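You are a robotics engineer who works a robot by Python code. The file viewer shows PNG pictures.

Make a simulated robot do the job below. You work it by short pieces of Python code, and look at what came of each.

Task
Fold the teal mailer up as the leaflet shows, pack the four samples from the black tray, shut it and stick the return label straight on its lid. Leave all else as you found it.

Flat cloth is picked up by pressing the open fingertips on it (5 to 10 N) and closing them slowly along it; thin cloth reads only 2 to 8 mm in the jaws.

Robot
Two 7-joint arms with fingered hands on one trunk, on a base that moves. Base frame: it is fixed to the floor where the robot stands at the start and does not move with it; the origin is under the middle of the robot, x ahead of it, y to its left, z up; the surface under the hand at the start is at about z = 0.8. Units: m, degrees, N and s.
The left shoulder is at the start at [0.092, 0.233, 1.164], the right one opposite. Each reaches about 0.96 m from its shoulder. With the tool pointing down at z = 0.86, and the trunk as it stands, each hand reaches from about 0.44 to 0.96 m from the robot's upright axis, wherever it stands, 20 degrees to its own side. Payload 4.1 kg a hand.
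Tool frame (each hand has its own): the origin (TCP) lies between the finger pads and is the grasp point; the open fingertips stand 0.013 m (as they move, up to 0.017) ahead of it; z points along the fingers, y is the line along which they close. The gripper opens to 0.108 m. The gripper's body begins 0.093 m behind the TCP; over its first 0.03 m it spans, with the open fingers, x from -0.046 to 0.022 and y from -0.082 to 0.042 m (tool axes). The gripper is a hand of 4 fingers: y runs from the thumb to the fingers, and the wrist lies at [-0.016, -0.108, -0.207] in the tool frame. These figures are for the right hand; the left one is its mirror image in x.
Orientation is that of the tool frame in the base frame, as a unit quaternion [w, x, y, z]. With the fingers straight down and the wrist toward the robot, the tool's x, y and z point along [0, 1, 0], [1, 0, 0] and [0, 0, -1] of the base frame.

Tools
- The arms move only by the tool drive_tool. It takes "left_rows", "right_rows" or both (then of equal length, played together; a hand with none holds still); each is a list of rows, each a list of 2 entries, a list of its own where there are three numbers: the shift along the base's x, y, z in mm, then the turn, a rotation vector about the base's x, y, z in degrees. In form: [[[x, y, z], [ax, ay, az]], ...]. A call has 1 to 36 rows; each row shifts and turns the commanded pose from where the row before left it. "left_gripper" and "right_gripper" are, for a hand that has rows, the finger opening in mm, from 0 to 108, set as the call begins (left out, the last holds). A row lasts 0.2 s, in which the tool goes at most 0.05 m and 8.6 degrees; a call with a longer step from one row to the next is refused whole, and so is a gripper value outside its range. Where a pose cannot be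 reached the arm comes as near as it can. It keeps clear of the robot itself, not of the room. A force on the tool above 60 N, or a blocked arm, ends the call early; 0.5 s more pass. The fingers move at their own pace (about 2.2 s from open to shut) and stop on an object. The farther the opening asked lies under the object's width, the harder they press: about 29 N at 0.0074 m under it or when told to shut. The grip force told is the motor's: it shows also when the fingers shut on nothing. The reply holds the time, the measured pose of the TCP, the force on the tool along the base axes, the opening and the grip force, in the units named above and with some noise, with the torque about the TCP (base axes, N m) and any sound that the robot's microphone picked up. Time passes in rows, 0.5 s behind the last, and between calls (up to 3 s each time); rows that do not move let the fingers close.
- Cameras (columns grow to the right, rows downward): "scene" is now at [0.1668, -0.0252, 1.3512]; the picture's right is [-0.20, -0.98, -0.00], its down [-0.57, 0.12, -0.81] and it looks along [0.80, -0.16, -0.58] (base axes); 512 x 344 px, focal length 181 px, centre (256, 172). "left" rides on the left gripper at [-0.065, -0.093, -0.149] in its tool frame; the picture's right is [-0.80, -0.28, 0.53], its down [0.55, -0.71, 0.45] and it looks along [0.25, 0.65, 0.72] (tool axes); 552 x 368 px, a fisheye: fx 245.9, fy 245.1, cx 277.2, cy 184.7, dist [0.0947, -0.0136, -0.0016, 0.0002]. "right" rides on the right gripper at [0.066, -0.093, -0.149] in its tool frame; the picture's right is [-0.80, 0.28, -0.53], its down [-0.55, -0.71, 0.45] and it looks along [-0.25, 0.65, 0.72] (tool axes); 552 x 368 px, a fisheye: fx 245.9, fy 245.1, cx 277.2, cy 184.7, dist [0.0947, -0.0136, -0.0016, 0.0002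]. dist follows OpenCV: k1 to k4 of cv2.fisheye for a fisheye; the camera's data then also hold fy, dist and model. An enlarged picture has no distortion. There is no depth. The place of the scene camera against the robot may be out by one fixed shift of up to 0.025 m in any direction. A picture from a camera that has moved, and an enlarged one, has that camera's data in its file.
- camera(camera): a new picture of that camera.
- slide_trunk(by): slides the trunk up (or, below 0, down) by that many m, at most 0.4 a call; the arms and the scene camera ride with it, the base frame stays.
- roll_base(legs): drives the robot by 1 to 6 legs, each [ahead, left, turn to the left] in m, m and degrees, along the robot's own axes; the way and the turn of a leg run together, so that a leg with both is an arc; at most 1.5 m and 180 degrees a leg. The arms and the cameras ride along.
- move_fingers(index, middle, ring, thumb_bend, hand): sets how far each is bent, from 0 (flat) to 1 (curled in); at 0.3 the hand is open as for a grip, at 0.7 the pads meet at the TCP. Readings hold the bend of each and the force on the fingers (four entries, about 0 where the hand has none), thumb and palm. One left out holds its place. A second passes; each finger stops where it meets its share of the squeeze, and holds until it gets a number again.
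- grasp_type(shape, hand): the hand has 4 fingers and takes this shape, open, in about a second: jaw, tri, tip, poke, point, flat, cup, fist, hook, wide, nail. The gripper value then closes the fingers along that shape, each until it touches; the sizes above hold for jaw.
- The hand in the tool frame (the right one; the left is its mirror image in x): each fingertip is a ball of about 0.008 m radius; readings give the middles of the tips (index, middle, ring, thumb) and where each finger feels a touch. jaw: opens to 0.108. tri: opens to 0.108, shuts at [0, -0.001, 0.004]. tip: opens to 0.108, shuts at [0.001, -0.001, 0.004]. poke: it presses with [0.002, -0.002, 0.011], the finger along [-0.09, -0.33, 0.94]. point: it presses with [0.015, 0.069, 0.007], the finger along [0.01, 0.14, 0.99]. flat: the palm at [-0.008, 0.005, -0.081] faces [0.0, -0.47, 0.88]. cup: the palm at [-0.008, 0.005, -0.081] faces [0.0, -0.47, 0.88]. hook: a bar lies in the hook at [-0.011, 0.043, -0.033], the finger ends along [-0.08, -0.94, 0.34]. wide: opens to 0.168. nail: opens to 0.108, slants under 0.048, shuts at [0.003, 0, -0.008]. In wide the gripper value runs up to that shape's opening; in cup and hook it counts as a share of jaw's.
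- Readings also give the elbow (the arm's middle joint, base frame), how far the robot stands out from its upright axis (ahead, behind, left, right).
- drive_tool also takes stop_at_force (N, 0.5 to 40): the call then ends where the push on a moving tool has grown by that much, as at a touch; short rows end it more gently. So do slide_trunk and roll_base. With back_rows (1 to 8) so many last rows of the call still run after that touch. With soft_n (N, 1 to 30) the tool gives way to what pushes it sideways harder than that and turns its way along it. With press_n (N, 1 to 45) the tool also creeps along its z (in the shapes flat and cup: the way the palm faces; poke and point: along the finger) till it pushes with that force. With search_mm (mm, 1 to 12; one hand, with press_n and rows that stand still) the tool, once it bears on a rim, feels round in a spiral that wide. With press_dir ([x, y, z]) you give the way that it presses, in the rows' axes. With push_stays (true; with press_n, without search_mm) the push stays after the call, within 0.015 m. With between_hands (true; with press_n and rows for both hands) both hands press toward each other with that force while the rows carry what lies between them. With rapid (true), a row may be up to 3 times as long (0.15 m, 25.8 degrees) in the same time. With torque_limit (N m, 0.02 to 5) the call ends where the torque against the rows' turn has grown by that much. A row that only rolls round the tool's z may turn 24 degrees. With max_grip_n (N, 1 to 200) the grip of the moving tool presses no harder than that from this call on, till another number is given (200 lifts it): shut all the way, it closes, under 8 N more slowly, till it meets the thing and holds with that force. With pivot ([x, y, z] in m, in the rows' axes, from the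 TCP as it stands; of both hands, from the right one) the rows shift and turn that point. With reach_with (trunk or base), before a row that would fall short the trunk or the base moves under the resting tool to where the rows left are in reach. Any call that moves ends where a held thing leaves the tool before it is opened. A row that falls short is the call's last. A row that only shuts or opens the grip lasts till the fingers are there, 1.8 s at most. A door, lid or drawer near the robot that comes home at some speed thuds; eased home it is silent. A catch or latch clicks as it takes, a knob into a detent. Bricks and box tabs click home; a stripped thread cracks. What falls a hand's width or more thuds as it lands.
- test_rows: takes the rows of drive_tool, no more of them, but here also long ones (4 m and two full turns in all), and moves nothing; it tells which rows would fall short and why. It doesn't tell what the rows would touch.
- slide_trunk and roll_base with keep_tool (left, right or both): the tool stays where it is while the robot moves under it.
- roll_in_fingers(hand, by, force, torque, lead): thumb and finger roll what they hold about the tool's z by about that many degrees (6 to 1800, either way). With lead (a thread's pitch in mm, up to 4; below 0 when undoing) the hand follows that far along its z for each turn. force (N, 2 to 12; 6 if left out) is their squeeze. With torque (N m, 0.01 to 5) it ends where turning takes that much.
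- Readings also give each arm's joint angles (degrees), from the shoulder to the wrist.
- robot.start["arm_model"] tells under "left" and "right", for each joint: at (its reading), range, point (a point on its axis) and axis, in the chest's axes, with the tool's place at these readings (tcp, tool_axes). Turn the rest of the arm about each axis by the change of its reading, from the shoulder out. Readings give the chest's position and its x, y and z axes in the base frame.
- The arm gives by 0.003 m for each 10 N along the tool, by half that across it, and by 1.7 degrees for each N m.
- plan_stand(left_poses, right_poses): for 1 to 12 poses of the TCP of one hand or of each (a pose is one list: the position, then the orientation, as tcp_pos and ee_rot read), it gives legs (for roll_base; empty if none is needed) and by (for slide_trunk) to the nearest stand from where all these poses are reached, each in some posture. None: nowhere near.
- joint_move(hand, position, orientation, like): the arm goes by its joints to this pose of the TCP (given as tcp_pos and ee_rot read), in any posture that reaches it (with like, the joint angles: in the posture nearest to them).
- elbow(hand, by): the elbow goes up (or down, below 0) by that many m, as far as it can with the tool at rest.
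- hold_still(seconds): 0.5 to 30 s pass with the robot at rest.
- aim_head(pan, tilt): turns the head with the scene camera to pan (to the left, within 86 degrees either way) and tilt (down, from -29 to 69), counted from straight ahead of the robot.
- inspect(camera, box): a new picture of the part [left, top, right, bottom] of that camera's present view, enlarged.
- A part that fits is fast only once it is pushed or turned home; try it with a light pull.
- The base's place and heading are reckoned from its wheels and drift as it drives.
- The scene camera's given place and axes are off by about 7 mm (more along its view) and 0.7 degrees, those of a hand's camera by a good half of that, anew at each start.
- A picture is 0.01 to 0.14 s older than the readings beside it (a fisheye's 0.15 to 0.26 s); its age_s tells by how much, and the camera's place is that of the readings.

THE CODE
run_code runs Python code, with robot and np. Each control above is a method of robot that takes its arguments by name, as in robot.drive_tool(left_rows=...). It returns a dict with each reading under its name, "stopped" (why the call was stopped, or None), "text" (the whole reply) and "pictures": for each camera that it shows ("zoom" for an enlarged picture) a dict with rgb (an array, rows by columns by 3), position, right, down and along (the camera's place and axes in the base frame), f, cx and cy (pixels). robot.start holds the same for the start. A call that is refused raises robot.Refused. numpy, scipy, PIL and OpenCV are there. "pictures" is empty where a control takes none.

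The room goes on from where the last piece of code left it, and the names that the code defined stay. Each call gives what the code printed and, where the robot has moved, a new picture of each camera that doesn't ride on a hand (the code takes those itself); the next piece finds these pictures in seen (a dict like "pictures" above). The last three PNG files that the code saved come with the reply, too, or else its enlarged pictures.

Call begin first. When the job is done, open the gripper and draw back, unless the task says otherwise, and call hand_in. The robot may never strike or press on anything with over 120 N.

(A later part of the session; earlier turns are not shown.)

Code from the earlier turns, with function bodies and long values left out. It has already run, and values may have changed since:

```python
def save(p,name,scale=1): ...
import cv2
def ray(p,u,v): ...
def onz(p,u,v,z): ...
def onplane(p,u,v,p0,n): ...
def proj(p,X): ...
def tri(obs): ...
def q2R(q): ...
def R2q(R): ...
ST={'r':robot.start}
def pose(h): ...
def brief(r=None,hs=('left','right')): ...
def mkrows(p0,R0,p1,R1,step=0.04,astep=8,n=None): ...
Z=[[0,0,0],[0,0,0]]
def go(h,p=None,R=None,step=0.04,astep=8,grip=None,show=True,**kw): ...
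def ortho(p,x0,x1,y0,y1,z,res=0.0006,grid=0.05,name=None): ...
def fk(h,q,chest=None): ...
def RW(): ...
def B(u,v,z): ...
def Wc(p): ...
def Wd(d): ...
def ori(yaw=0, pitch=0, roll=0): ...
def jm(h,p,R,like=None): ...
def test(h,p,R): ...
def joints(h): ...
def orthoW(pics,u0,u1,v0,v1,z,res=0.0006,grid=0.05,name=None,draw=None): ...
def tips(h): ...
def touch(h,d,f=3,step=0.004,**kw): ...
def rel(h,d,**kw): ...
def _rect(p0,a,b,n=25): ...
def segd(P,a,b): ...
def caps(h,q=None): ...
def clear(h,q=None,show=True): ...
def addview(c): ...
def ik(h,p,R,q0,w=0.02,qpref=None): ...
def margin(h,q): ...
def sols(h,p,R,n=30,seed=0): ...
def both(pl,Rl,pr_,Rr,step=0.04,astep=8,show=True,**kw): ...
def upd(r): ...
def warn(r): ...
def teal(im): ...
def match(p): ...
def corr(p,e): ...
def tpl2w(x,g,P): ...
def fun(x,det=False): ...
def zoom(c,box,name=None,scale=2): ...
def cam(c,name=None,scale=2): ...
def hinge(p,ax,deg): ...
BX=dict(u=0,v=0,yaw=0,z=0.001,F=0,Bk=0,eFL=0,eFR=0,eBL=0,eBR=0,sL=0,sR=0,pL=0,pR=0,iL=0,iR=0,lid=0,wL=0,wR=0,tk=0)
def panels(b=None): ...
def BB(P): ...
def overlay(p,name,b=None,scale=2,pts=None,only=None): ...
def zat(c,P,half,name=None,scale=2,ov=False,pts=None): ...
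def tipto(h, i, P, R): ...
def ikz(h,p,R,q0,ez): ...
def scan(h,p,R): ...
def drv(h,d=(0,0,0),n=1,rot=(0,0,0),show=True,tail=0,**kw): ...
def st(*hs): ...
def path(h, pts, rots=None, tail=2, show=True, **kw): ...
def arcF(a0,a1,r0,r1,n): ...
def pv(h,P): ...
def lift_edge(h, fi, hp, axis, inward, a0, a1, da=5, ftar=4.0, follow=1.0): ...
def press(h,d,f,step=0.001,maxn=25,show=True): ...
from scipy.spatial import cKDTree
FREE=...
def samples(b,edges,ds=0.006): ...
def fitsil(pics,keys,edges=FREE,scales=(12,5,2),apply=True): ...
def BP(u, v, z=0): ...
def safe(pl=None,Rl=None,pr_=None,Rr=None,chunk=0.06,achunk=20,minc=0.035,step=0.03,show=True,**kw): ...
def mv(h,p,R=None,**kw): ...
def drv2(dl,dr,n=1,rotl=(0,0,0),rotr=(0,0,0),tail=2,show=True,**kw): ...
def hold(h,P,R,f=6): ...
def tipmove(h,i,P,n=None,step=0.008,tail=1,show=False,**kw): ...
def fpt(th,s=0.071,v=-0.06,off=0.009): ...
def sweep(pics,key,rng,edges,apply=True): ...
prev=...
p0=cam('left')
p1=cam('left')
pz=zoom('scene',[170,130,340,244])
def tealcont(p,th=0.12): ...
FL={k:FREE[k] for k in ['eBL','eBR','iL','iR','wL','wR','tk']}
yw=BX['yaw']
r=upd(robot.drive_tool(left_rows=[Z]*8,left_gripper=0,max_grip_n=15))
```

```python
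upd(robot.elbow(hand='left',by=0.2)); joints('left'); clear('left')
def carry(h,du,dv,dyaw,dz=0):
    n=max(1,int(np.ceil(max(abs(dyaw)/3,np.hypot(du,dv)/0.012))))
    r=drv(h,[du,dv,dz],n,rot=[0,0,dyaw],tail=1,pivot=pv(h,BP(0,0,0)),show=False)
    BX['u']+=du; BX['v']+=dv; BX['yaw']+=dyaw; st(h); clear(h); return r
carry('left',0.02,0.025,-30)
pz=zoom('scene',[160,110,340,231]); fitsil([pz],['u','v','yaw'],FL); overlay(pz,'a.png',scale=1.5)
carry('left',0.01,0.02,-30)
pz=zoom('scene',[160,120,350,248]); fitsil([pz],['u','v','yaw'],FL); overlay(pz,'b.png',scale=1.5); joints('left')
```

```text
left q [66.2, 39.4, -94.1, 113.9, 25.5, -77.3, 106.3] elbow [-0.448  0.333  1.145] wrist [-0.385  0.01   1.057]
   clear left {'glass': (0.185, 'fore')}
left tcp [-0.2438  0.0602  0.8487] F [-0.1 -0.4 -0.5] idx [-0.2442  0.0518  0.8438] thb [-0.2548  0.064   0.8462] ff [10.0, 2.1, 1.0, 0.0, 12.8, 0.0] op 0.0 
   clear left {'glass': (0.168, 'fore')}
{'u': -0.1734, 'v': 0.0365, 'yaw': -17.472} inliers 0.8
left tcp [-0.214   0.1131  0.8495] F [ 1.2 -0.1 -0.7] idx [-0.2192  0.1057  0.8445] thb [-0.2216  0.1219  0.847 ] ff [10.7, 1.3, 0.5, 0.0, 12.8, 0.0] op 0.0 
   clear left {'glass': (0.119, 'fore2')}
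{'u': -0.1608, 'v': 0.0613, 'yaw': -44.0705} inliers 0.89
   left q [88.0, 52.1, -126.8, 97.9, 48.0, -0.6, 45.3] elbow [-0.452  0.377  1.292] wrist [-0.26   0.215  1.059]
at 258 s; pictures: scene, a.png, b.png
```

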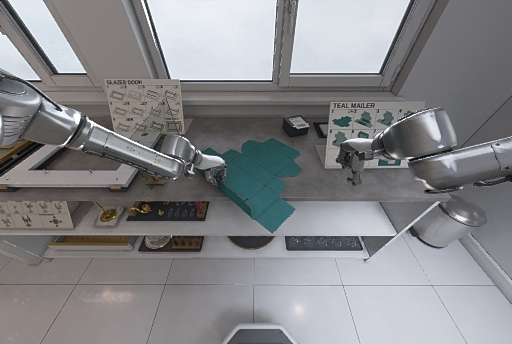

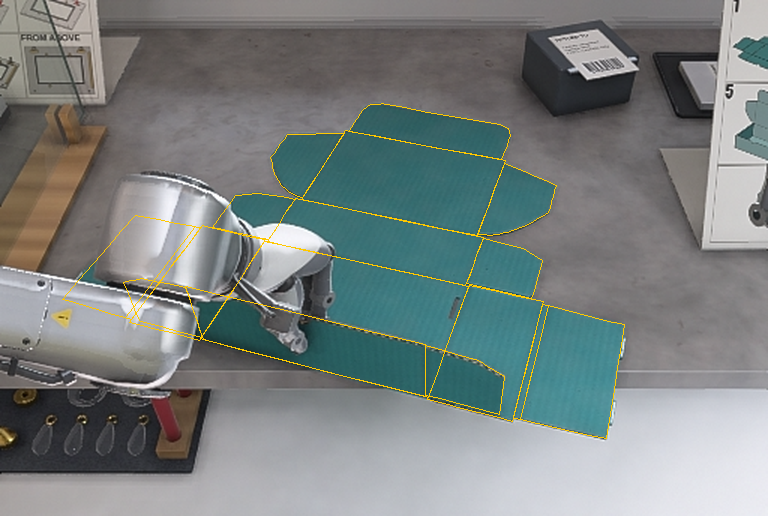

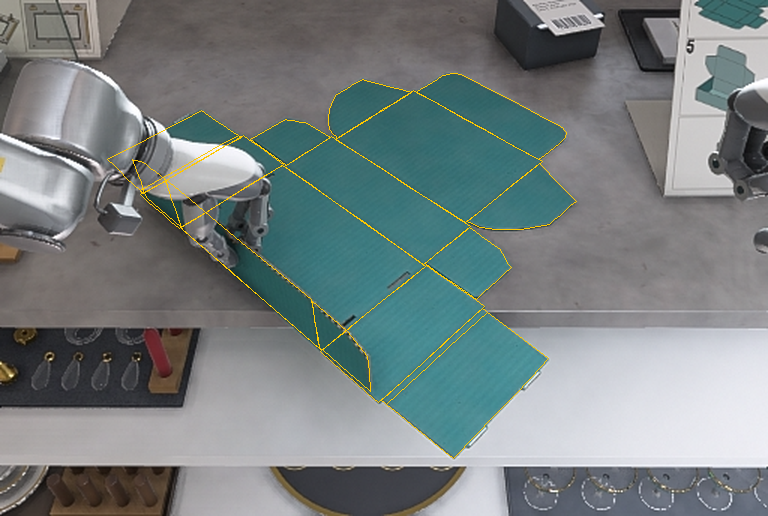

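```python
carry('left',-0.004,-0.012,-24); joints('left')
carry('left',-0.004,-0.008,-23); joints('left')
pz=zoom('scene',[180,140,370,268]); fitsil([pz],['u','v','yaw'],FL); overlay(pz,'b.png',scale=1.5)
```

```text
left tcp [-0.1925  0.1182  0.8498] F [0.9 0.  0.6] idx [-0.2009  0.1122  0.8443] thb [-0.1955  0.1282  0.8478] ff [10.5, 1.0, 1.3, 0.0, 12.6, 0.0] op 0.0 
   clear left {'glass': (0.1, 'fore2')}
   left q [94.6, 41.0, -146.0, 78.4, 32.8, 33.4, 52.0] elbow [-0.422  0.309  1.302] wrist [-0.196  0.231  1.059]
left tcp [-0.1657  0.1151  0.85  ] F [-0.7 -0.9  0.8] idx [-0.1767  0.1144  0.8451] thb [-0.1639  0.1264  0.8472] ff [10.0, 1.0, 1.6, 0.0, 12.7, 0.1] op 0.0 
   clear left {'glass': (0.102, 'fore2')}
   left q [86.3, 33.2, -142.4, 49.3, 14.3, 61.2, 53.4] elbow [-0.409  0.276  1.237] wrist [-0.126  0.221  1.058]
{'u': -0.1734, 'v': 0.0459, 'yaw': -93.4946} inliers 0.92
at 264 s; pictures: scene, b.png
```

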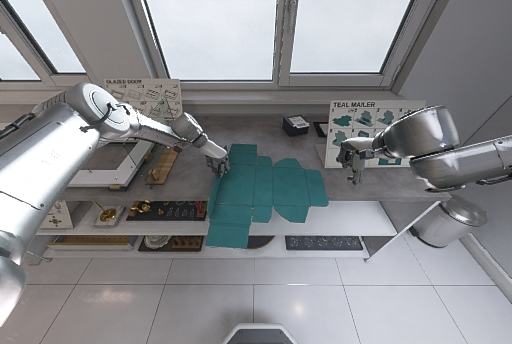

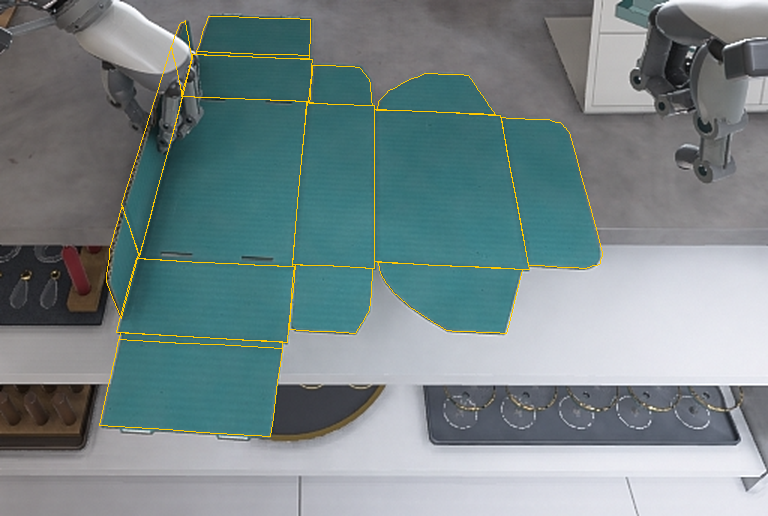

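```python
upd(robot.drive_tool(left_rows=[Z]*6,left_gripper=45))
drv('left',[0,0,0.07],3,show=False)
upd(robot.drive_tool(left_rows=[Z]*6,left_gripper=14)); print(ST['r']['left_fingertips'])
pz=zoom('scene',[180,140,370,268]); fitsil([pz],['u','v','yaw'],FL)
Rl=ori(BX['yaw']+3,8)
mv('left',BB(BP(-0.018,-0.035,0.11)),Rl); joints('left')
hold('left',BP(-0.018,-0.035),Rl,f=15); print(tips('left').round(4))
r=upd(robot.grasp_type(shape='flat',hand='right')); upd(robot.hold_still(seconds=1)); print(ST['r']['right_fingertips'])
zat('scene',Wc(pose('right')[0])+[0,0,0.04],55,'a.png',1.5)
zat('right',BP(0,-0.03,0.06),70,'b.png',1.3); cam('right','c.png',1.5)
```

```text
[[-0.0092, 0.0146, 0.0037], [0.0091, 0.0157, 0.0039], [0.0269, 0.0147, 0.0006], [-0.0002, -0.0153, 0.0027]]
{'u': -0.1733, 'v': 0.0458, 'yaw': -93.5284} inliers 0.92
left tcp [-0.2086  0.0651  0.9105] F [-0.4 -0.1  1.1] idx [-0.2179  0.0503  0.9088] thb [-0.2086  0.0799  0.9058] ff [0.0, 0.1, 0.0, 0.0, 0.0, 0.0] op 0.0149 
   min clearance 0.115
   left q [86.0, 48.1, -120.8, 75.1, -0.9, 40.4, 71.0] elbow [-0.439  0.356  1.277] wrist [-0.194  0.202  1.103]
left tcp [-0.2061  0.0671  0.8175] F [-3.   1.8 15.5] idx [-0.2153  0.0521  0.8159] thb [-0.2063  0.0818  0.8127] ff [0.1, 0.0, 0.0, 0.0, 15.0, 0.0] op 0.015 
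[[-0.2153  0.0521  0.8159]
 [-0.197   0.051   0.8158]
 [-0.1792  0.0524  0.8189]
 [-0.2063  0.0818  0.8127]]
[[0.0132, 0.1033, -0.0266], [-0.0108, 0.115, -0.0212], [-0.0353, 0.1048, -0.026], [0.0136, 0.0534, -0.0301]]
at 279 s; pictures: scene, a.png, b.png, c.png
```

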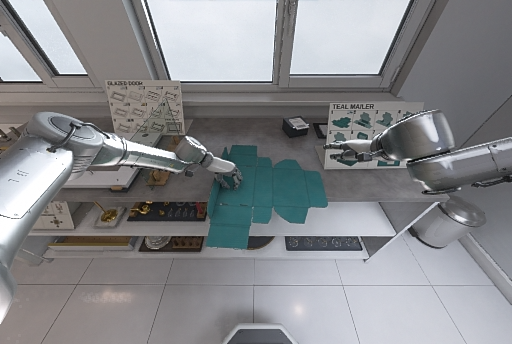

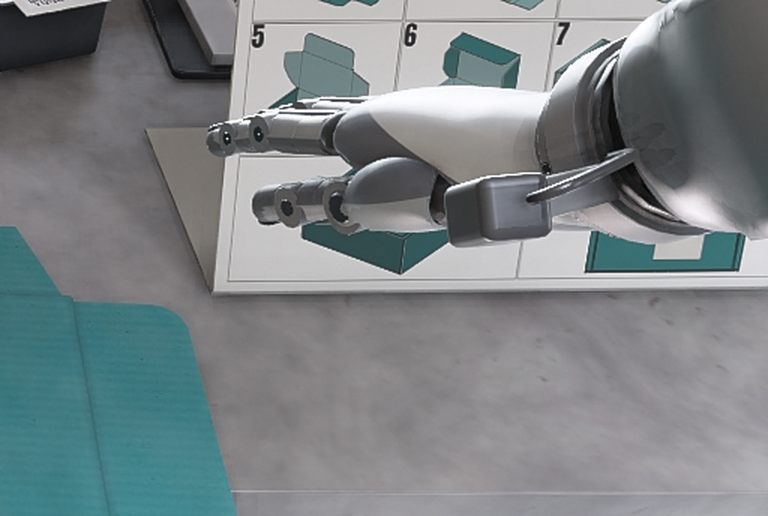

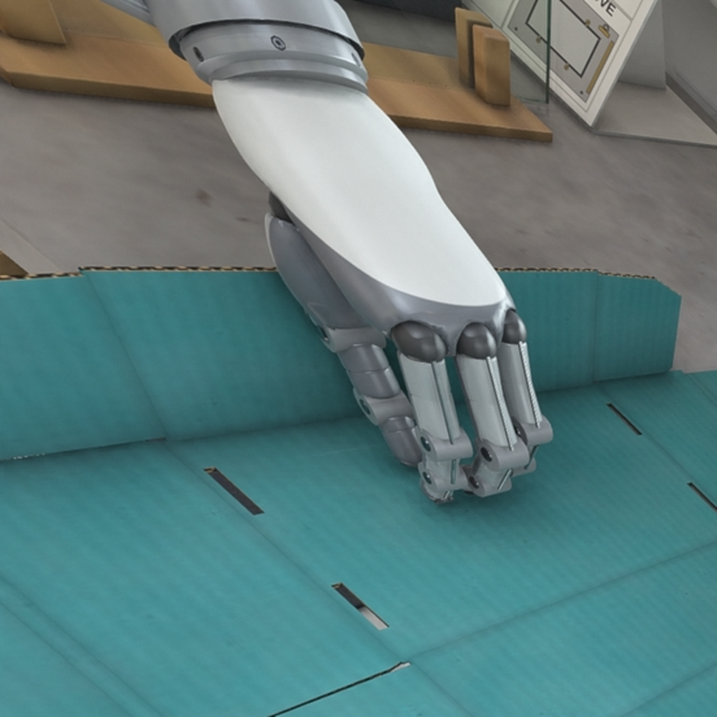

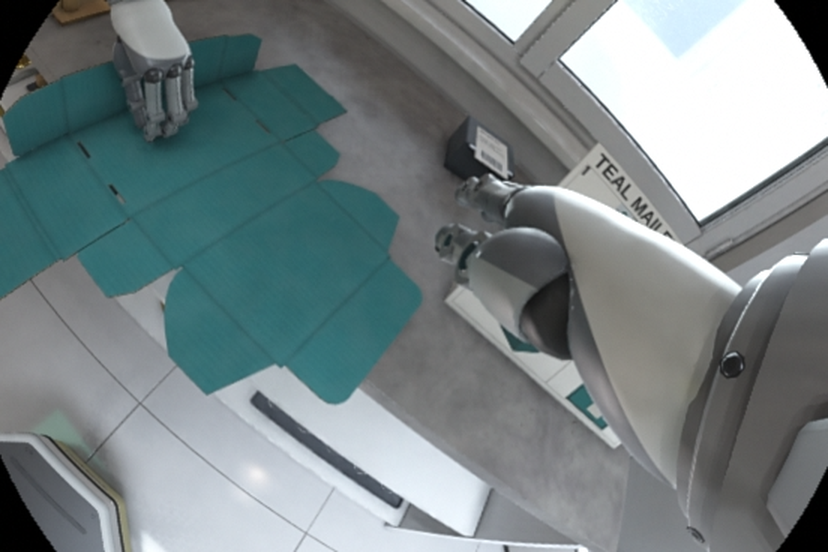

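```python
drv('left',[0,0,0.015],2,show=False)
upd(robot.move_fingers(thumb_bend=1.0,hand='left')); upd(robot.hold_still(seconds=0.6)); print(ST['r']['left_fingertips'])
Rl=ori(BX['yaw']+3,6)
hold('left',BP(-0.012,-0.04),Rl,f=17); print(tips('left').round(4))
def bpt(th,s=0.068,v=-0.10,off=0.009):
    a=np.radians(th); return BP(0.076+s*np.cos(a)+off*np.sin(a),v,0.001+s*np.sin(a)-off*np.cos(a))
def Rb(th):
    k=np.clip(th/127,0,1); return ori(10+10*k,38-23*k,-25*k)
print(Rb(127).as_matrix().round(2))
way=[(np.array([-0.39,-0.25,0.92]),Rb(0)),(np.array([-0.39,-0.2,0.755]),Rb(0)),(bpt(0)-[0,0,0.02],Rb(0))]+[(bpt(t),Rb(t)) for t in (0,45,90,135)]
rows=[]; p0,R0=pose('right')
for P,R in way:
    p=tipto('right',0,P,R); rows+=mkrows(p0,R0,p,R,0.1,20); p0,R0=p,R
print(len(rows),robot.test_rows(right_rows=rows)['text'])
```

```text
[[-0.0103, 0.0236, 0.0064], [0.0091, 0.0157, 0.0039], [0.0269, 0.0147, 0.0006], [-0.0064, 0.0214, -0.0129]]
left tcp [-0.2134  0.0602  0.8117] F [-3.5  2.6 15.4] idx [-0.2252  0.0302  0.8101] thb [-0.2221  0.0368  0.8309] ff [9.8, 7.9, 0.1, 0.0, 0.0, 0.0] op 0.0068 
[[-0.2252  0.0302  0.8101]
 [-0.2036  0.0441  0.8108]
 [-0.1867  0.0451  0.8127]
 [-0.2221  0.0368  0.8309]]
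[[-0.2   0.92  0.34]
 [ 0.88  0.32 -0.34]
 [-0.42  0.23 -0.88]]
11 every row is in reach
right fingertips at the last pose, as now bent (base frame): [[0.352, -0.16, 0.853], [0.37, -0.179, 0.861], [0.364, -0.202, 0.873], [0.306, -0.174, 0.844]]
at 292 s; pictures: scene
```

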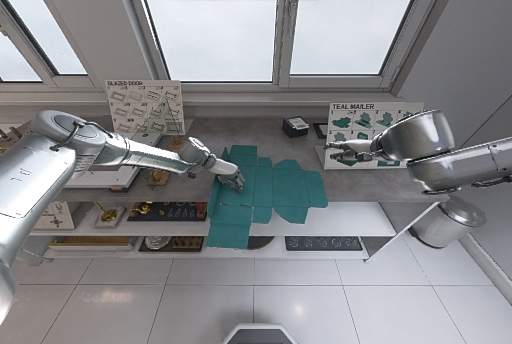

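```python
for P,R in way[:3]:
    mv('right',tipto('right',0,P,R),R); joints('right')
print(tips('right').round(3))
pz=zoom('scene',[180,140,370,268]); overlay(pz,'a.png',scale=1.5,pts=tips('right')); overlay(cam('right'),'b.png',scale=1.5)
```

```text
right tcp [-0.4512 -0.2737  0.8329] F [0.6 0.1 0.8] idx [-0.3894 -0.2497  0.9176] thb [-0.43   -0.2561  0.8893] ff [0.0, 0.0, 0.0, 0.0, 0.1, 0.1] op 0.1034 
   min clearance 0.309
   right q [43.3, 61.2, -121.7, 123.8, -58.2, -88.1, 128.6] elbow [-0.592 -0.596  1.111] wrist [-0.659 -0.323  0.932]
right tcp [-0.4512 -0.2239  0.6694] F [-0.6  0.3 -0.2] idx [-0.3903 -0.2001  0.7547] thb [-0.4306 -0.2064  0.7261] ff [0.0, 0.0, 0.1, 0.0, 0.0, 0.0] op 0.1034 
   min clearance 0.377
   right q [33.7, 41.1, -119.8, 92.5, -56.9, -86.8, 139.5] elbow [-0.598 -0.51   0.994] wrist [-0.66  -0.275  0.766]
right tcp [-0.3413 -0.115   0.6872] F [-0.2 -0.  -0.2] idx [-0.2802 -0.0908  0.7723] thb [-0.3206 -0.0974  0.7438] ff [0.1, 0.0, 0.0, 0.0, 0.0, 0.0] op 0.1034 
   min clearance 0.352
   right q [41.3, 29.8, -112.1, 85.6, -45.0, -78.5, 132.8] elbow [-0.542 -0.433  0.988] wrist [-0.552 -0.168  0.785]
[[-0.28  -0.091  0.772]
 [-0.263 -0.112  0.775]
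 [-0.27  -0.138  0.772]
 [-0.321 -0.097  0.744]]
at 298 s; pictures: scene, a.png, b.png
```

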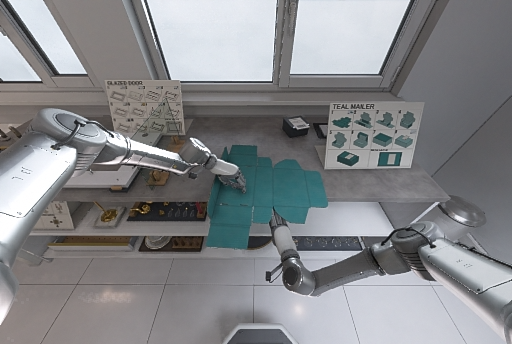

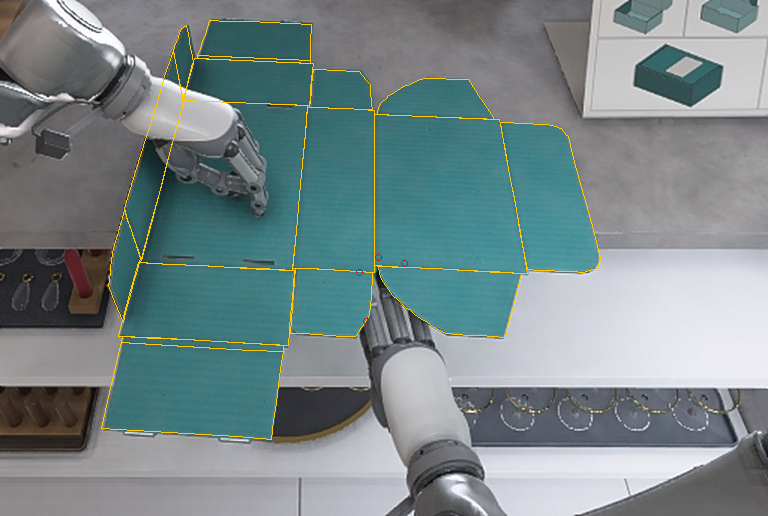

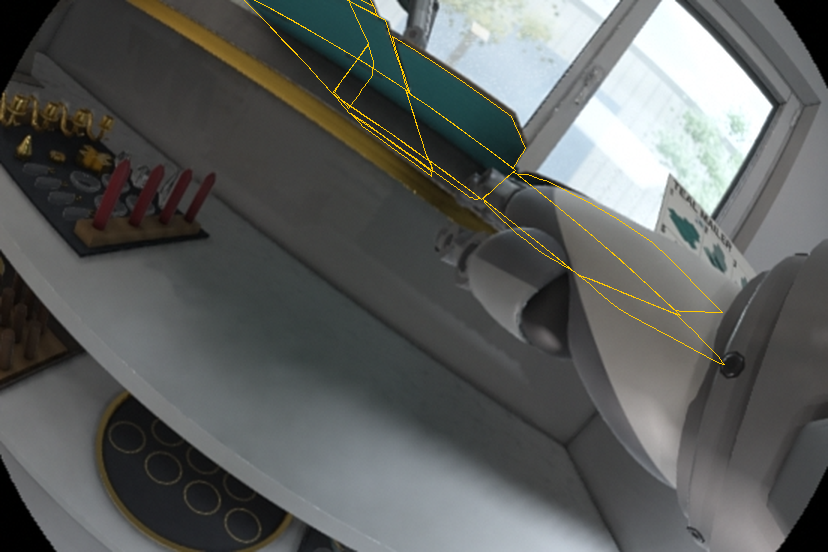

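```python
def follow(h,i,PR,tail=1,tipoff=None,**kw):
    # PR: list of (W tip point, R); one or more rows each
    p0,R0=pose(h); rows=[]; t=np.array(ST['r'][h+'_fingertips'][i]) if tipoff is None else tipoff
    for P,R in PR:
        p=BB(P)-R.apply(t); rows+=mkrows(p0,R0,p,R,0.012,5); p0,R0=p,R
    return upd(robot.drive_tool(**{h+'_rows':rows+[Z]*tail},**kw))
def log(tag,h):
    r=ST['r']; o='left' if h=='right' else 'right'
    print(tag,'ff',r[h+'_finger forces'],'F',Wd(r[h+'_contact_force']).round(1),'| other',r[o+'_finger forces'],Wd(r[o+'_contact_force']).round(1),r['stopped'] or '')
T0=np.array(ST['r']['right_fingertips'][0])
vv=lambda t:-0.103+0.015*np.clip((t-10)/30,0,1)
follow('right',0,[(bpt(0,v=vv(0)),Rb(0))],tipoff=T0); log(0,'right')
for a in range(0,90,15):
    follow('right',0,[(bpt(t,v=vv(t)),Rb(t)) for t in (a+5,a+10,a+15)],tipoff=T0); log(a+15,'right')
    if a==30: pz=zoom('scene',[180,120,370,248],'a.png',1.5)
BX['Bk']=85
pz=zoom('scene',[180,120,370,248]); overlay(pz,'b.png',scale=1.5,pts=tips('right'))
```

```text
0 ff [0.0, 1.2, 0.1, 0.0, 0.0, 0.0] F [-0.2  0.1 -1.8] | other [0.0, 5.3, 3.4, 0.0, 0.1, 0.0] [-1.2 -2.   9.7] 
15 ff [2.7, 1.0, 0.0, 0.0, 0.0, 0.0] F [-0.5 -0.6 -4. ] | other [0.2, 7.4, 1.4, 0.1, 0.0, 0.0] [ 1.2 -1.2  9.1] 
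30 ff [5.4, 0.0, 0.1, 0.0, 0.0, 0.0] F [-3.1 -1.  -4.7] | other [4.4, 4.2, 1.9, 0.0, 0.0, 0.1] [ 2.4  0.6 10.7] 
45 ff [4.6, 0.0, 0.0, 0.0, 0.0, 0.0] F [-1.9 -1.5 -4.9] | other [2.4, 3.0, 4.3, 0.0, 0.1, 0.0] [ 1.   0.8 10.1] 
60 ff [4.2, 0.1, 0.0, 0.1, 0.1, 0.0] F [-1.3 -3.4 -2.8] | other [0.0, 4.9, 4.1, 0.1, 0.0, 0.1] [0.2 1.5 9.5] 
75 ff [3.7, 0.1, 0.1, 0.0, 0.0, 0.0] F [ 1.1 -2.8 -2. ] | other [0.0, 5.3, 3.4, 0.0, 0.0, 0.1] [-0.7  3.1  7.1] 
90 ff [3.4, 0.0, 0.0, 0.0, 0.0, 0.0] F [-0.3 -3.3 -0.8] | other [0.1, 5.3, 3.1, 0.0, 0.0, 0.0] [-1.8  3.   8.3]
at 307 s; pictures: scene, a.png, b.png
```

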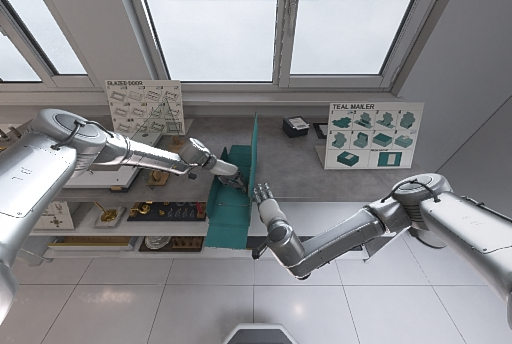

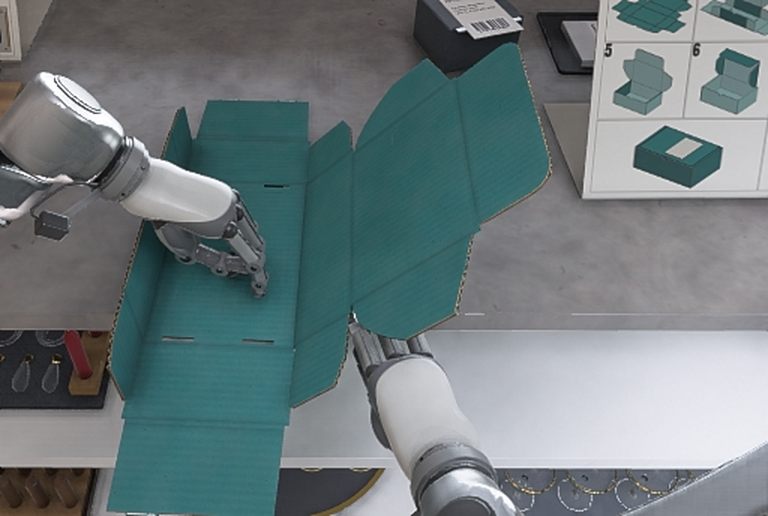

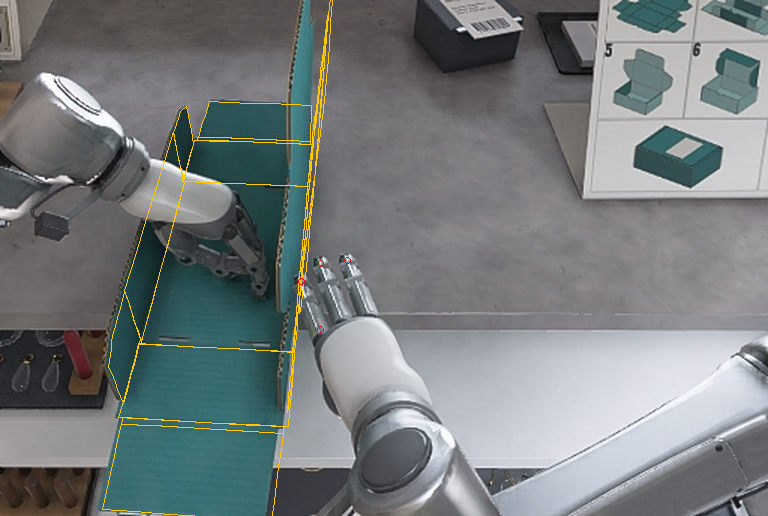

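```python
print(tips('left').round(3))
press('left',[0,0,-1],12)
for a in range(90,130,10):
    follow('right',0,[(bpt(t,v=vv(t)),Rb(t)) for t in (a+5,a+10)],tipoff=T0); log(a+10,'right')
    if ST['r']['right_finger forces'][0]>9: break
BX['Bk']=128
pz=zoom('scene',[160,110,350,238]); overlay(pz,'a.png',scale=1.5,pts=tips('right'))
follow('right',0,[(bpt(t,v=vv(t)),Rb(t)) for t in range(125,64,-5)],tipoff=T0,tail=3); log(65,'right')
pz=zoom('scene',[160,100,360,234]); BX['Bk']=90
fitsil([pz],['u','v','yaw'],{k:FREE[k] for k in ['iL','iR','F']}); overlay(pz,'b.png',scale=1.5)
```

```text
[[-0.23   0.012  0.811]
 [-0.204  0.046  0.811]
 [-0.187  0.045  0.812]
 [-0.226  0.027  0.847]]
left tcp [-0.2133  0.0592  0.8094] F [-2.1  2.9 11. ] idx [-0.2302  0.012   0.8111] thb [-0.2265  0.0261  0.8471] ff [0.0, 7.5, 4.5, 0.0, 0.0, 0.1] op 0.0235 
100 ff [2.5, 0.0, 0.1, 0.0, 0.2, 0.0] F [ 0.8 -3.9 -0.2] | other [0.1, 4.1, 6.5, 0.0, 0.0, 0.0] [-1.5  1.3 10.5] 
110 ff [2.9, 0.0, 0.1, 0.0, 0.1, 0.0] F [-0.3 -3.5  0.6] | other [0.1, 3.6, 7.4, 0.0, 0.1, 0.1] [-0.6  2.5 10.8] 
120 ff [4.5, 0.0, 0.0, 0.0, 0.0, 0.1] F [-0.9 -4.5  1.9] | other [2.0, 8.6, 3.2, 0.1, 0.0, 0.0] [-0.7  2.3 10.7] 
130 ff [11.2, 0.0, 0.2, 0.0, 0.0, 0.0] F [-2.7 -9.4  5.4] | other [16.5, 5.2, 5.0, 0.1, 0.0, 0.1] [0.9 6.4 9.4] 
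65 ff [0.1, 0.0, 0.0, 0.0, 0.0, 0.1] F [-1.   0.9  0.1] | other [0.0, 3.7, 6.4, 0.0, 0.1, 0.0] [0.7 1.6 9.7] 
{'u': -0.1256, 'v': 0.0419, 'yaw': -95.3694} inliers 0.42
at 316 s; pictures: scene, a.png, b.png
```

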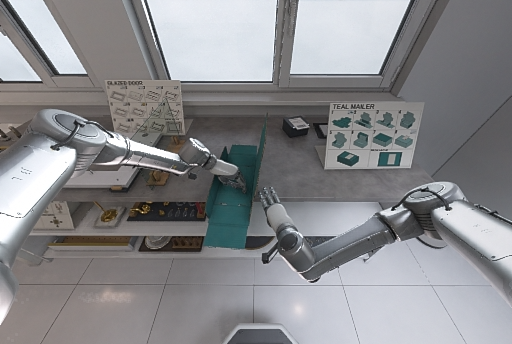

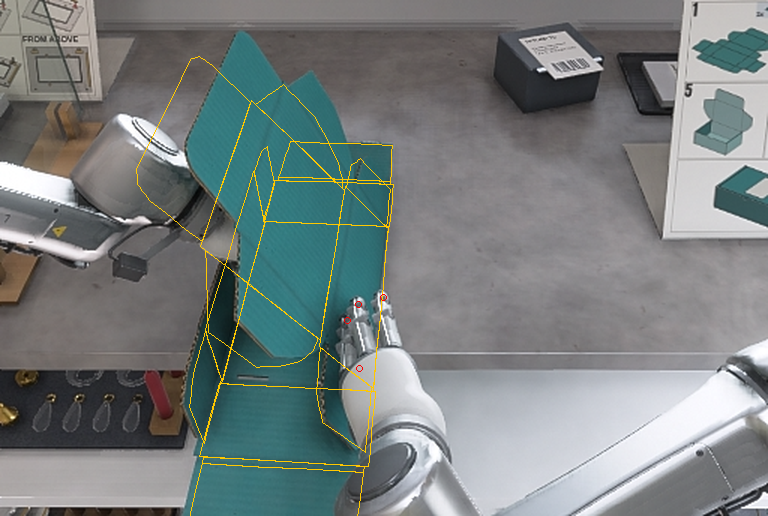

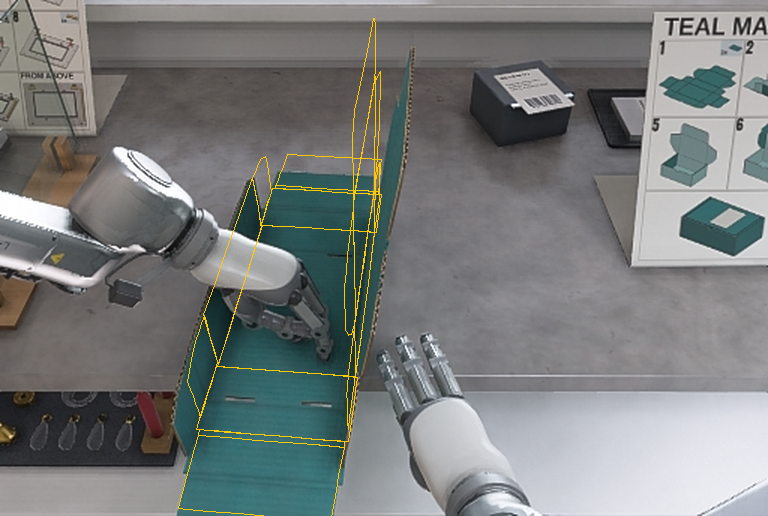

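```python
BX.update(u=-0.173,v=0.046,yaw=-94.5,Bk=82,F=86)
E1={'iL':[1],'iR':[0,1,2],'sR':[0,2],'sL':[0],'base':[1,3],'F':[1],'eFR':[1,2,3],'eFL':[2,3]}
fitsil([pz],['u','v','yaw','F'],E1,scales=(4,2))
E2={'Bk':[0],'eBR':[1,2,3],'wR':[1,2,3,4,5],'tk':[0,1,2,3]}
fitsil([pz],['Bk','lid'],E2,scales=(4,2))
overlay(pz,'b.png',scale=2)
```

```text
{'u': -0.1688, 'v': 0.048, 'yaw': -94.8637, 'F': 88.4753} inliers 0.57
{'Bk': 85.1775, 'lid': -4.2591} inliers 0.89
at 316 s; pictures: b.png
```

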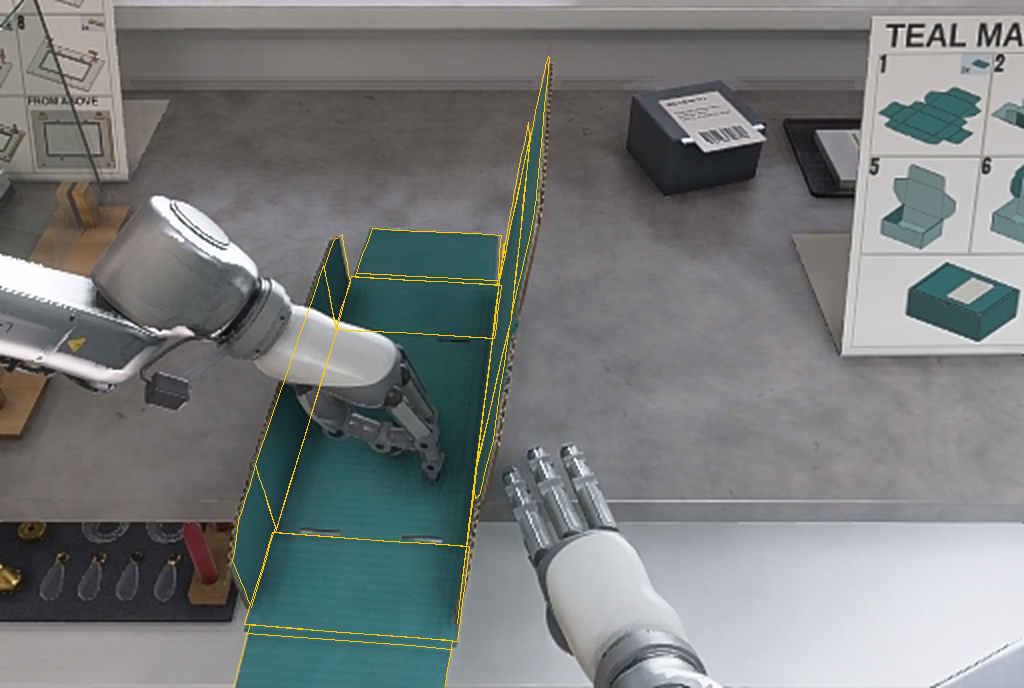

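```python
drv('left',[0,0,0.02],2,show=False)
upd(robot.drive_tool(left_rows=[Z]*7,left_gripper=10))
Rl=ori(BX['yaw']+3,6)
hold('left',BP(-0.024,-0.04),Rl,f=12)
follow('right',0,[(bpt(t,v=vv(t)),Rb(t)) for t in range(70,111,5)],tipoff=T0); log(110,'right')
for a in (118,124,129,132):
    follow('right',0,[(bpt(a,v=vv(a)),Rb(a))],tipoff=T0); log(a,'right')
    if ST['r']['right_finger forces'][0]>9: break
follow('right',0,[(bpt(t,v=vv(t)),Rb(t)) for t in range(125,64,-5)],tipoff=T0,tail=3); log(65,'right')
pz=zoom('scene',[160,100,360,234]); BX['Bk']=90
fitsil([pz],['u','v','yaw','F'],E1,scales=(4,2)); fitsil([pz],['Bk','lid'],E2,scales=(4,2))
overlay(pz,'b.png',scale=1.5)
```

```text
left tcp [-0.2065  0.0759  0.8181] F [-3.2  0.9 15. ] idx [-0.2148  0.0635  0.815 ] thb [-0.206   0.0879  0.8129] ff [0.0, 0.1, 0.0, 0.0, 14.7, 0.1] op 0.0076 
110 ff [1.7, 0.0, 0.0, 0.0, 0.1, 0.0] F [-1.  -1.3  1.6] | other [0.0, 0.1, 0.0, 0.1, 11.7, 0.1] [-2.  -0.1 12. ] 
118 ff [1.7, 0.1, 0.1, 0.1, 0.1, 0.0] F [ 0.2 -0.9  1.6] | other [0.0, 0.1, 0.0, 0.1, 12.8, 0.0] [-1.3  1.2 12.7] 
124 ff [5.6, 0.0, 0.0, 0.0, 0.1, 0.1] F [-3.1 -4.3  2.5] | other [0.1, 1.8, 0.0, 0.0, 14.1, 0.1] [-1.6  2.1 12.8] 
129 ff [10.1, 0.1, 0.0, 0.0, 0.0, 0.0] F [-3.8 -8.8  4.2] | other [0.0, 4.2, 0.0, 0.1, 16.7, 0.0] [ 0.   3.  13.5] 
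65 ff [0.0, 0.0, 0.1, 0.1, 0.0, 0.1] F [ 0.  -0.9 -0.2] | other [0.0, 0.0, 0.1, 0.0, 12.7, 0.0] [-0.6 -0.9 12.4] 
{'u': -0.1681, 'v': 0.0483, 'yaw': -94.9441, 'F': 88.7479} inliers 0.56
{'Bk': 93.0026, 'lid': -8.1697} inliers 0.42
at 334 s; pictures: scene, b.png
```

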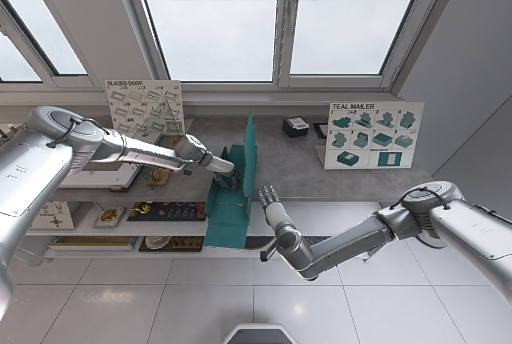

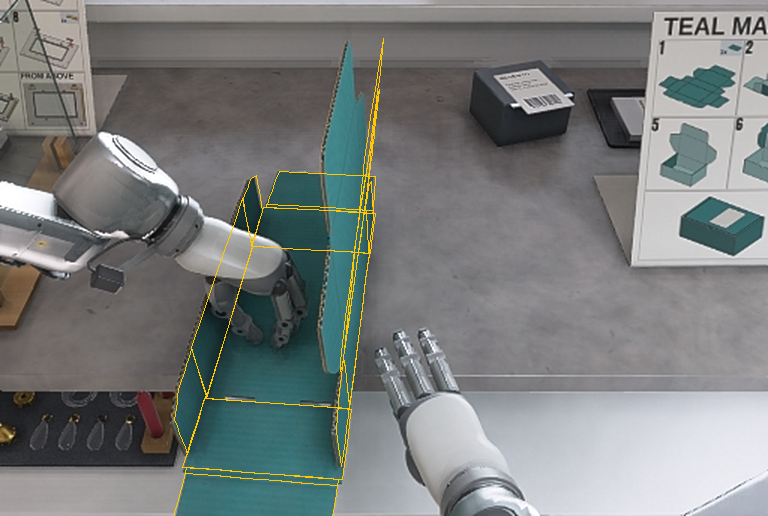

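```python
import itertools
def grid(pics,rngs,edges,cap=4):
    trees=[cKDTree(tealcont(p)) for p in pics]; best=[]
    for vals in itertools.product(*rngs.values()):
        S=BB(samples(dict(BX,**dict(zip(rngs,vals))),edges)); best.append((np.mean(np.concatenate([np.minimum(t.query(proj(p,S))[0],cap) for t,p in zip(trees,pics)])),vals))
    best.sort(); print([(round(float(s),2),tuple(map(float,v))) for s,v in best[:4]]); BX.update(dict(zip(rngs,map(float,best[0][1]))))
grid([pz],dict(Bk=np.arange(88,102,1.),lid=np.arange(-10,8,1.)),E2)
overlay(pz,'b.png',scale=1.5); overlay(cam('right'),'c.png',scale=1.5)
```

```text
[(0.8, (95.0, -3.0)), (0.9, (93.0, 0.0)), (1.02, (98.0, -7.0)), (1.05, (96.0, -4.0))]
at 334 s; pictures: b.png, c.png
```

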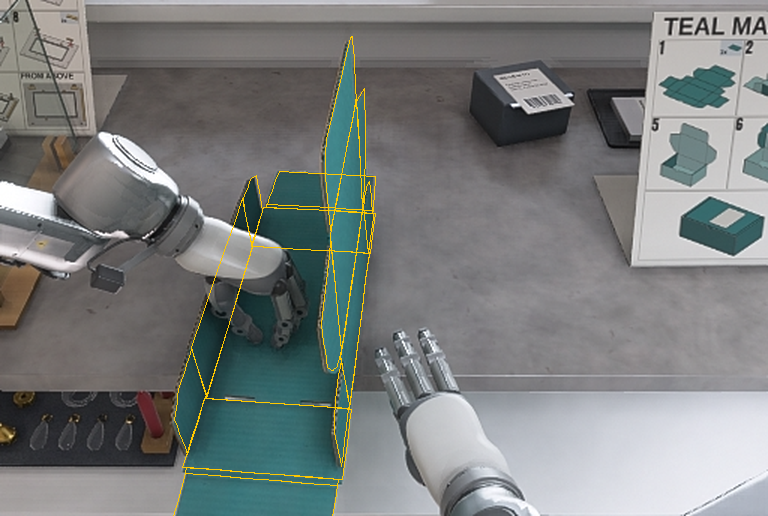

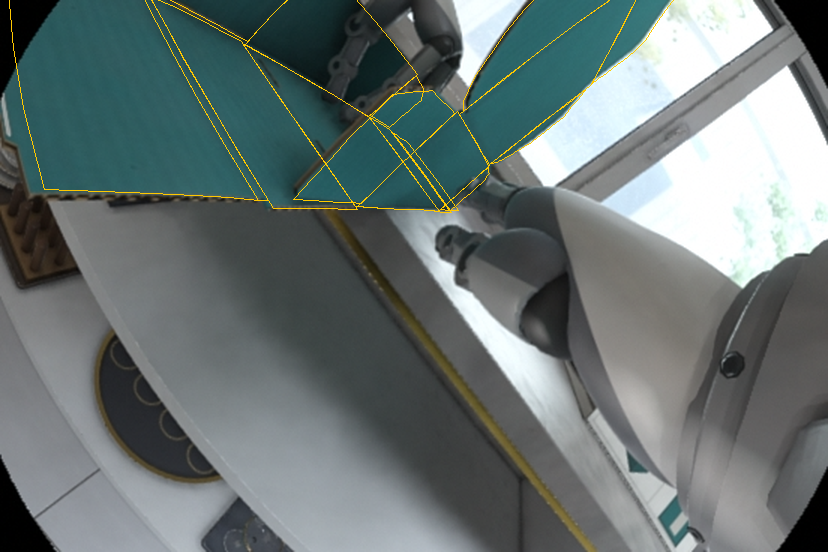

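```python
BX.update(Bk=94,lid=-2)
drv('right',[-0.03,-0.04,0.03],3,show=False)
upd(robot.grasp_type(shape='point',hand='right')); upd(robot.hold_still(seconds=1)); print(ST['r']['right_fingertips'])
T0=np.array(ST['r']['right_fingertips'][0])
def ept(w,s_,phi,s=0.058,z=0.045,off=0.009):
    # w=+1 back wall, -1 front wall ; s_=+1 left, -1 right
    a=np.radians(phi); lean=z*np.cos(np.radians(BX['Bk'] if w>0 else BX['F']))
    return BP(w*(0.076+lean-s*np.sin(a)+off*np.cos(a)),s_*(0.117+s*np.cos(a)+off*np.sin(a)),z)
Re=ori(10,20)
mv('right',tipto('right',0,ept(1,-1,-25)+[0,0,0.0],Re),Re); joints('right')
pz=zoom('scene',[180,140,340,248]); overlay(pz,'a.png',scale=1.5,pts=tips('right')); overlay(cam('right'),'b.png',scale=1.5)
```

```text
[[0.0149, 0.0683, -0.0003], [-0.0109, -0.0079, -0.0609], [-0.0273, -0.0106, -0.0681], [0.0115, 0.0345, -0.0292]]
right tcp [-0.4039 -0.0706  0.8194] F [ 0.1 -0.5  0.1] idx [-0.3434 -0.0446  0.843 ] thb [-0.3838 -0.0554  0.8586] ff [0.0, 0.0, 0.0, 0.0, 0.0, 0.1] op 0.0 
   min clearance 0.35
   right q [49.1, 33.1, -104.6, 121.9, -18.2, -91.4, 108.6] elbow [-0.504 -0.439  1.036] wrist [-0.573 -0.115  0.98 ]
at 338 s; pictures: scene, a.png, b.png
```

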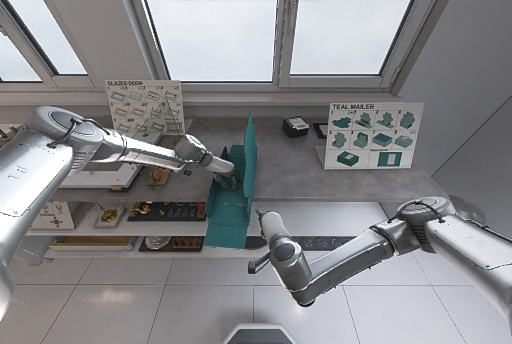

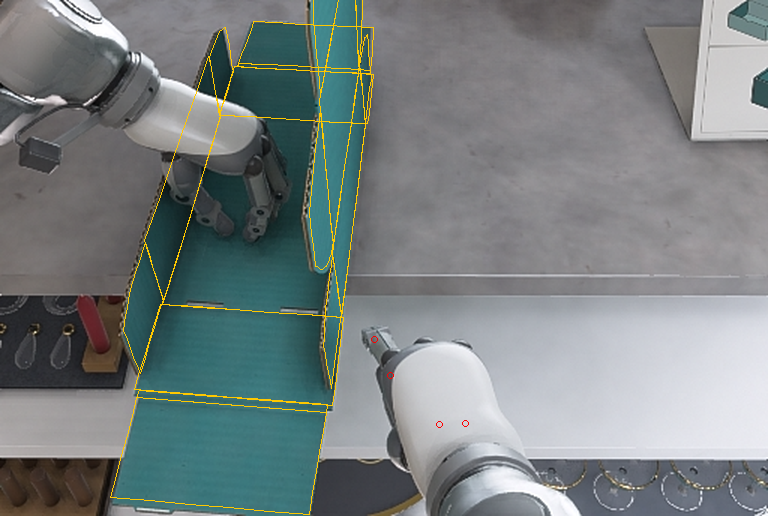

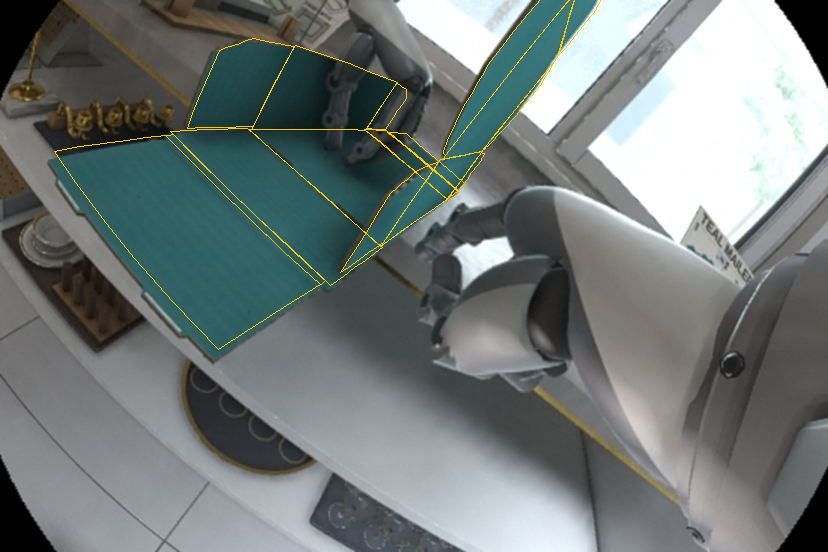

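```python
follow('right',0,[(ept(1,-1,t),Re) for t in (-15,-5,0)],tipoff=T0); log(0,'right')
for a in range(0,120,20):
    follow('right',0,[(ept(1,-1,t),Re) for t in (a+7,a+14,a+20)],tipoff=T0); log(a+20,'right')
BX['eBR']=120
pr=cam('right'); overlay(pr,'a.png',scale=1.5)
follow('right',0,[(ept(1,-1,t),Re) for t in range(115,49,-8)],tipoff=T0,tail=2); log(50,'right')
pz=zoom('scene',[190,150,310,230]); BX['eBR']=85; pr=cam('right')
grid([pz,pr],dict(eBR=np.arange(66,105,1.),Bk=np.arange(90,97,1.)),{'eBR':[0,1,2,3]})
overlay(pz,'b.png',scale=1.5); overlay(pr,'c.png',scale=1.5)
```

```text
0 ff [0.3, 0.1, 0.0, 0.0, 0.0, 0.0] F [-0.4  0.5  0.1] | other [0.1, 0.2, 0.0, 0.0, 13.0, 0.0] [ 0.   0.5 12. ] 
20 ff [1.4, 0.1, 0.0, 0.1, 0.1, 0.1] F [-0.  -2.   0.3] | other [0.0, 0.0, 0.0, 0.1, 13.1, 0.1] [-2.   2.1 12.9] 
40 ff [2.1, 0.0, 0.1, 0.0, 0.1, 0.0] F [-1.9 -1.8 -0.9] | other [0.1, 0.1, 0.0, 0.0, 11.6, 0.0] [-0.9  1.9 11.3] 
60 ff [2.9, 0.1, 0.1, 0.0, 0.0, 0.0] F [-2.3 -2.9  1.1] | other [0.0, 0.0, 0.0, 0.0, 13.2, 0.0] [-1.2  1.9 13.6] 
80 ff [1.0, 0.0, 0.0, 0.1, 0.1, 0.0] F [-0.6 -0.1 -0.4] | other [0.0, 0.1, 0.0, 0.1, 11.4, 0.1] [-0.3  1.3 11.6] 
100 ff [0.6, 0.1, 3.7, 0.0, 0.1, 0.1] F [-3.6  0.8 -1.9] | other [0.0, 0.1, 0.1, 0.0, 11.9, 0.1] [ 1.9 -0.9 11.9] 
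120 ff [1.0, 0.1, 3.8, 0.1, 0.0, 0.0] F [-4.4 -0.7 -3.8] | other [0.1, 0.1, 0.0, 0.0, 12.5, 0.0] [ 3.5  1.  13.3] 
50 ff [0.0, 0.0, 0.0, 0.0, 0.0, 0.0] F [ 0.1 -0.8 -0.2] | other [0.0, 0.0, 0.1, 0.0, 12.0, 0.0] [ 3.4  1.1 11.1] 
[(3.04, (90.0, 96.0)), (3.04, (91.0, 96.0)), (3.05, (87.0, 94.0)), (3.05, (92.0, 96.0))]
at 349 s; pictures: scene, a.png, b.png, c.png
```

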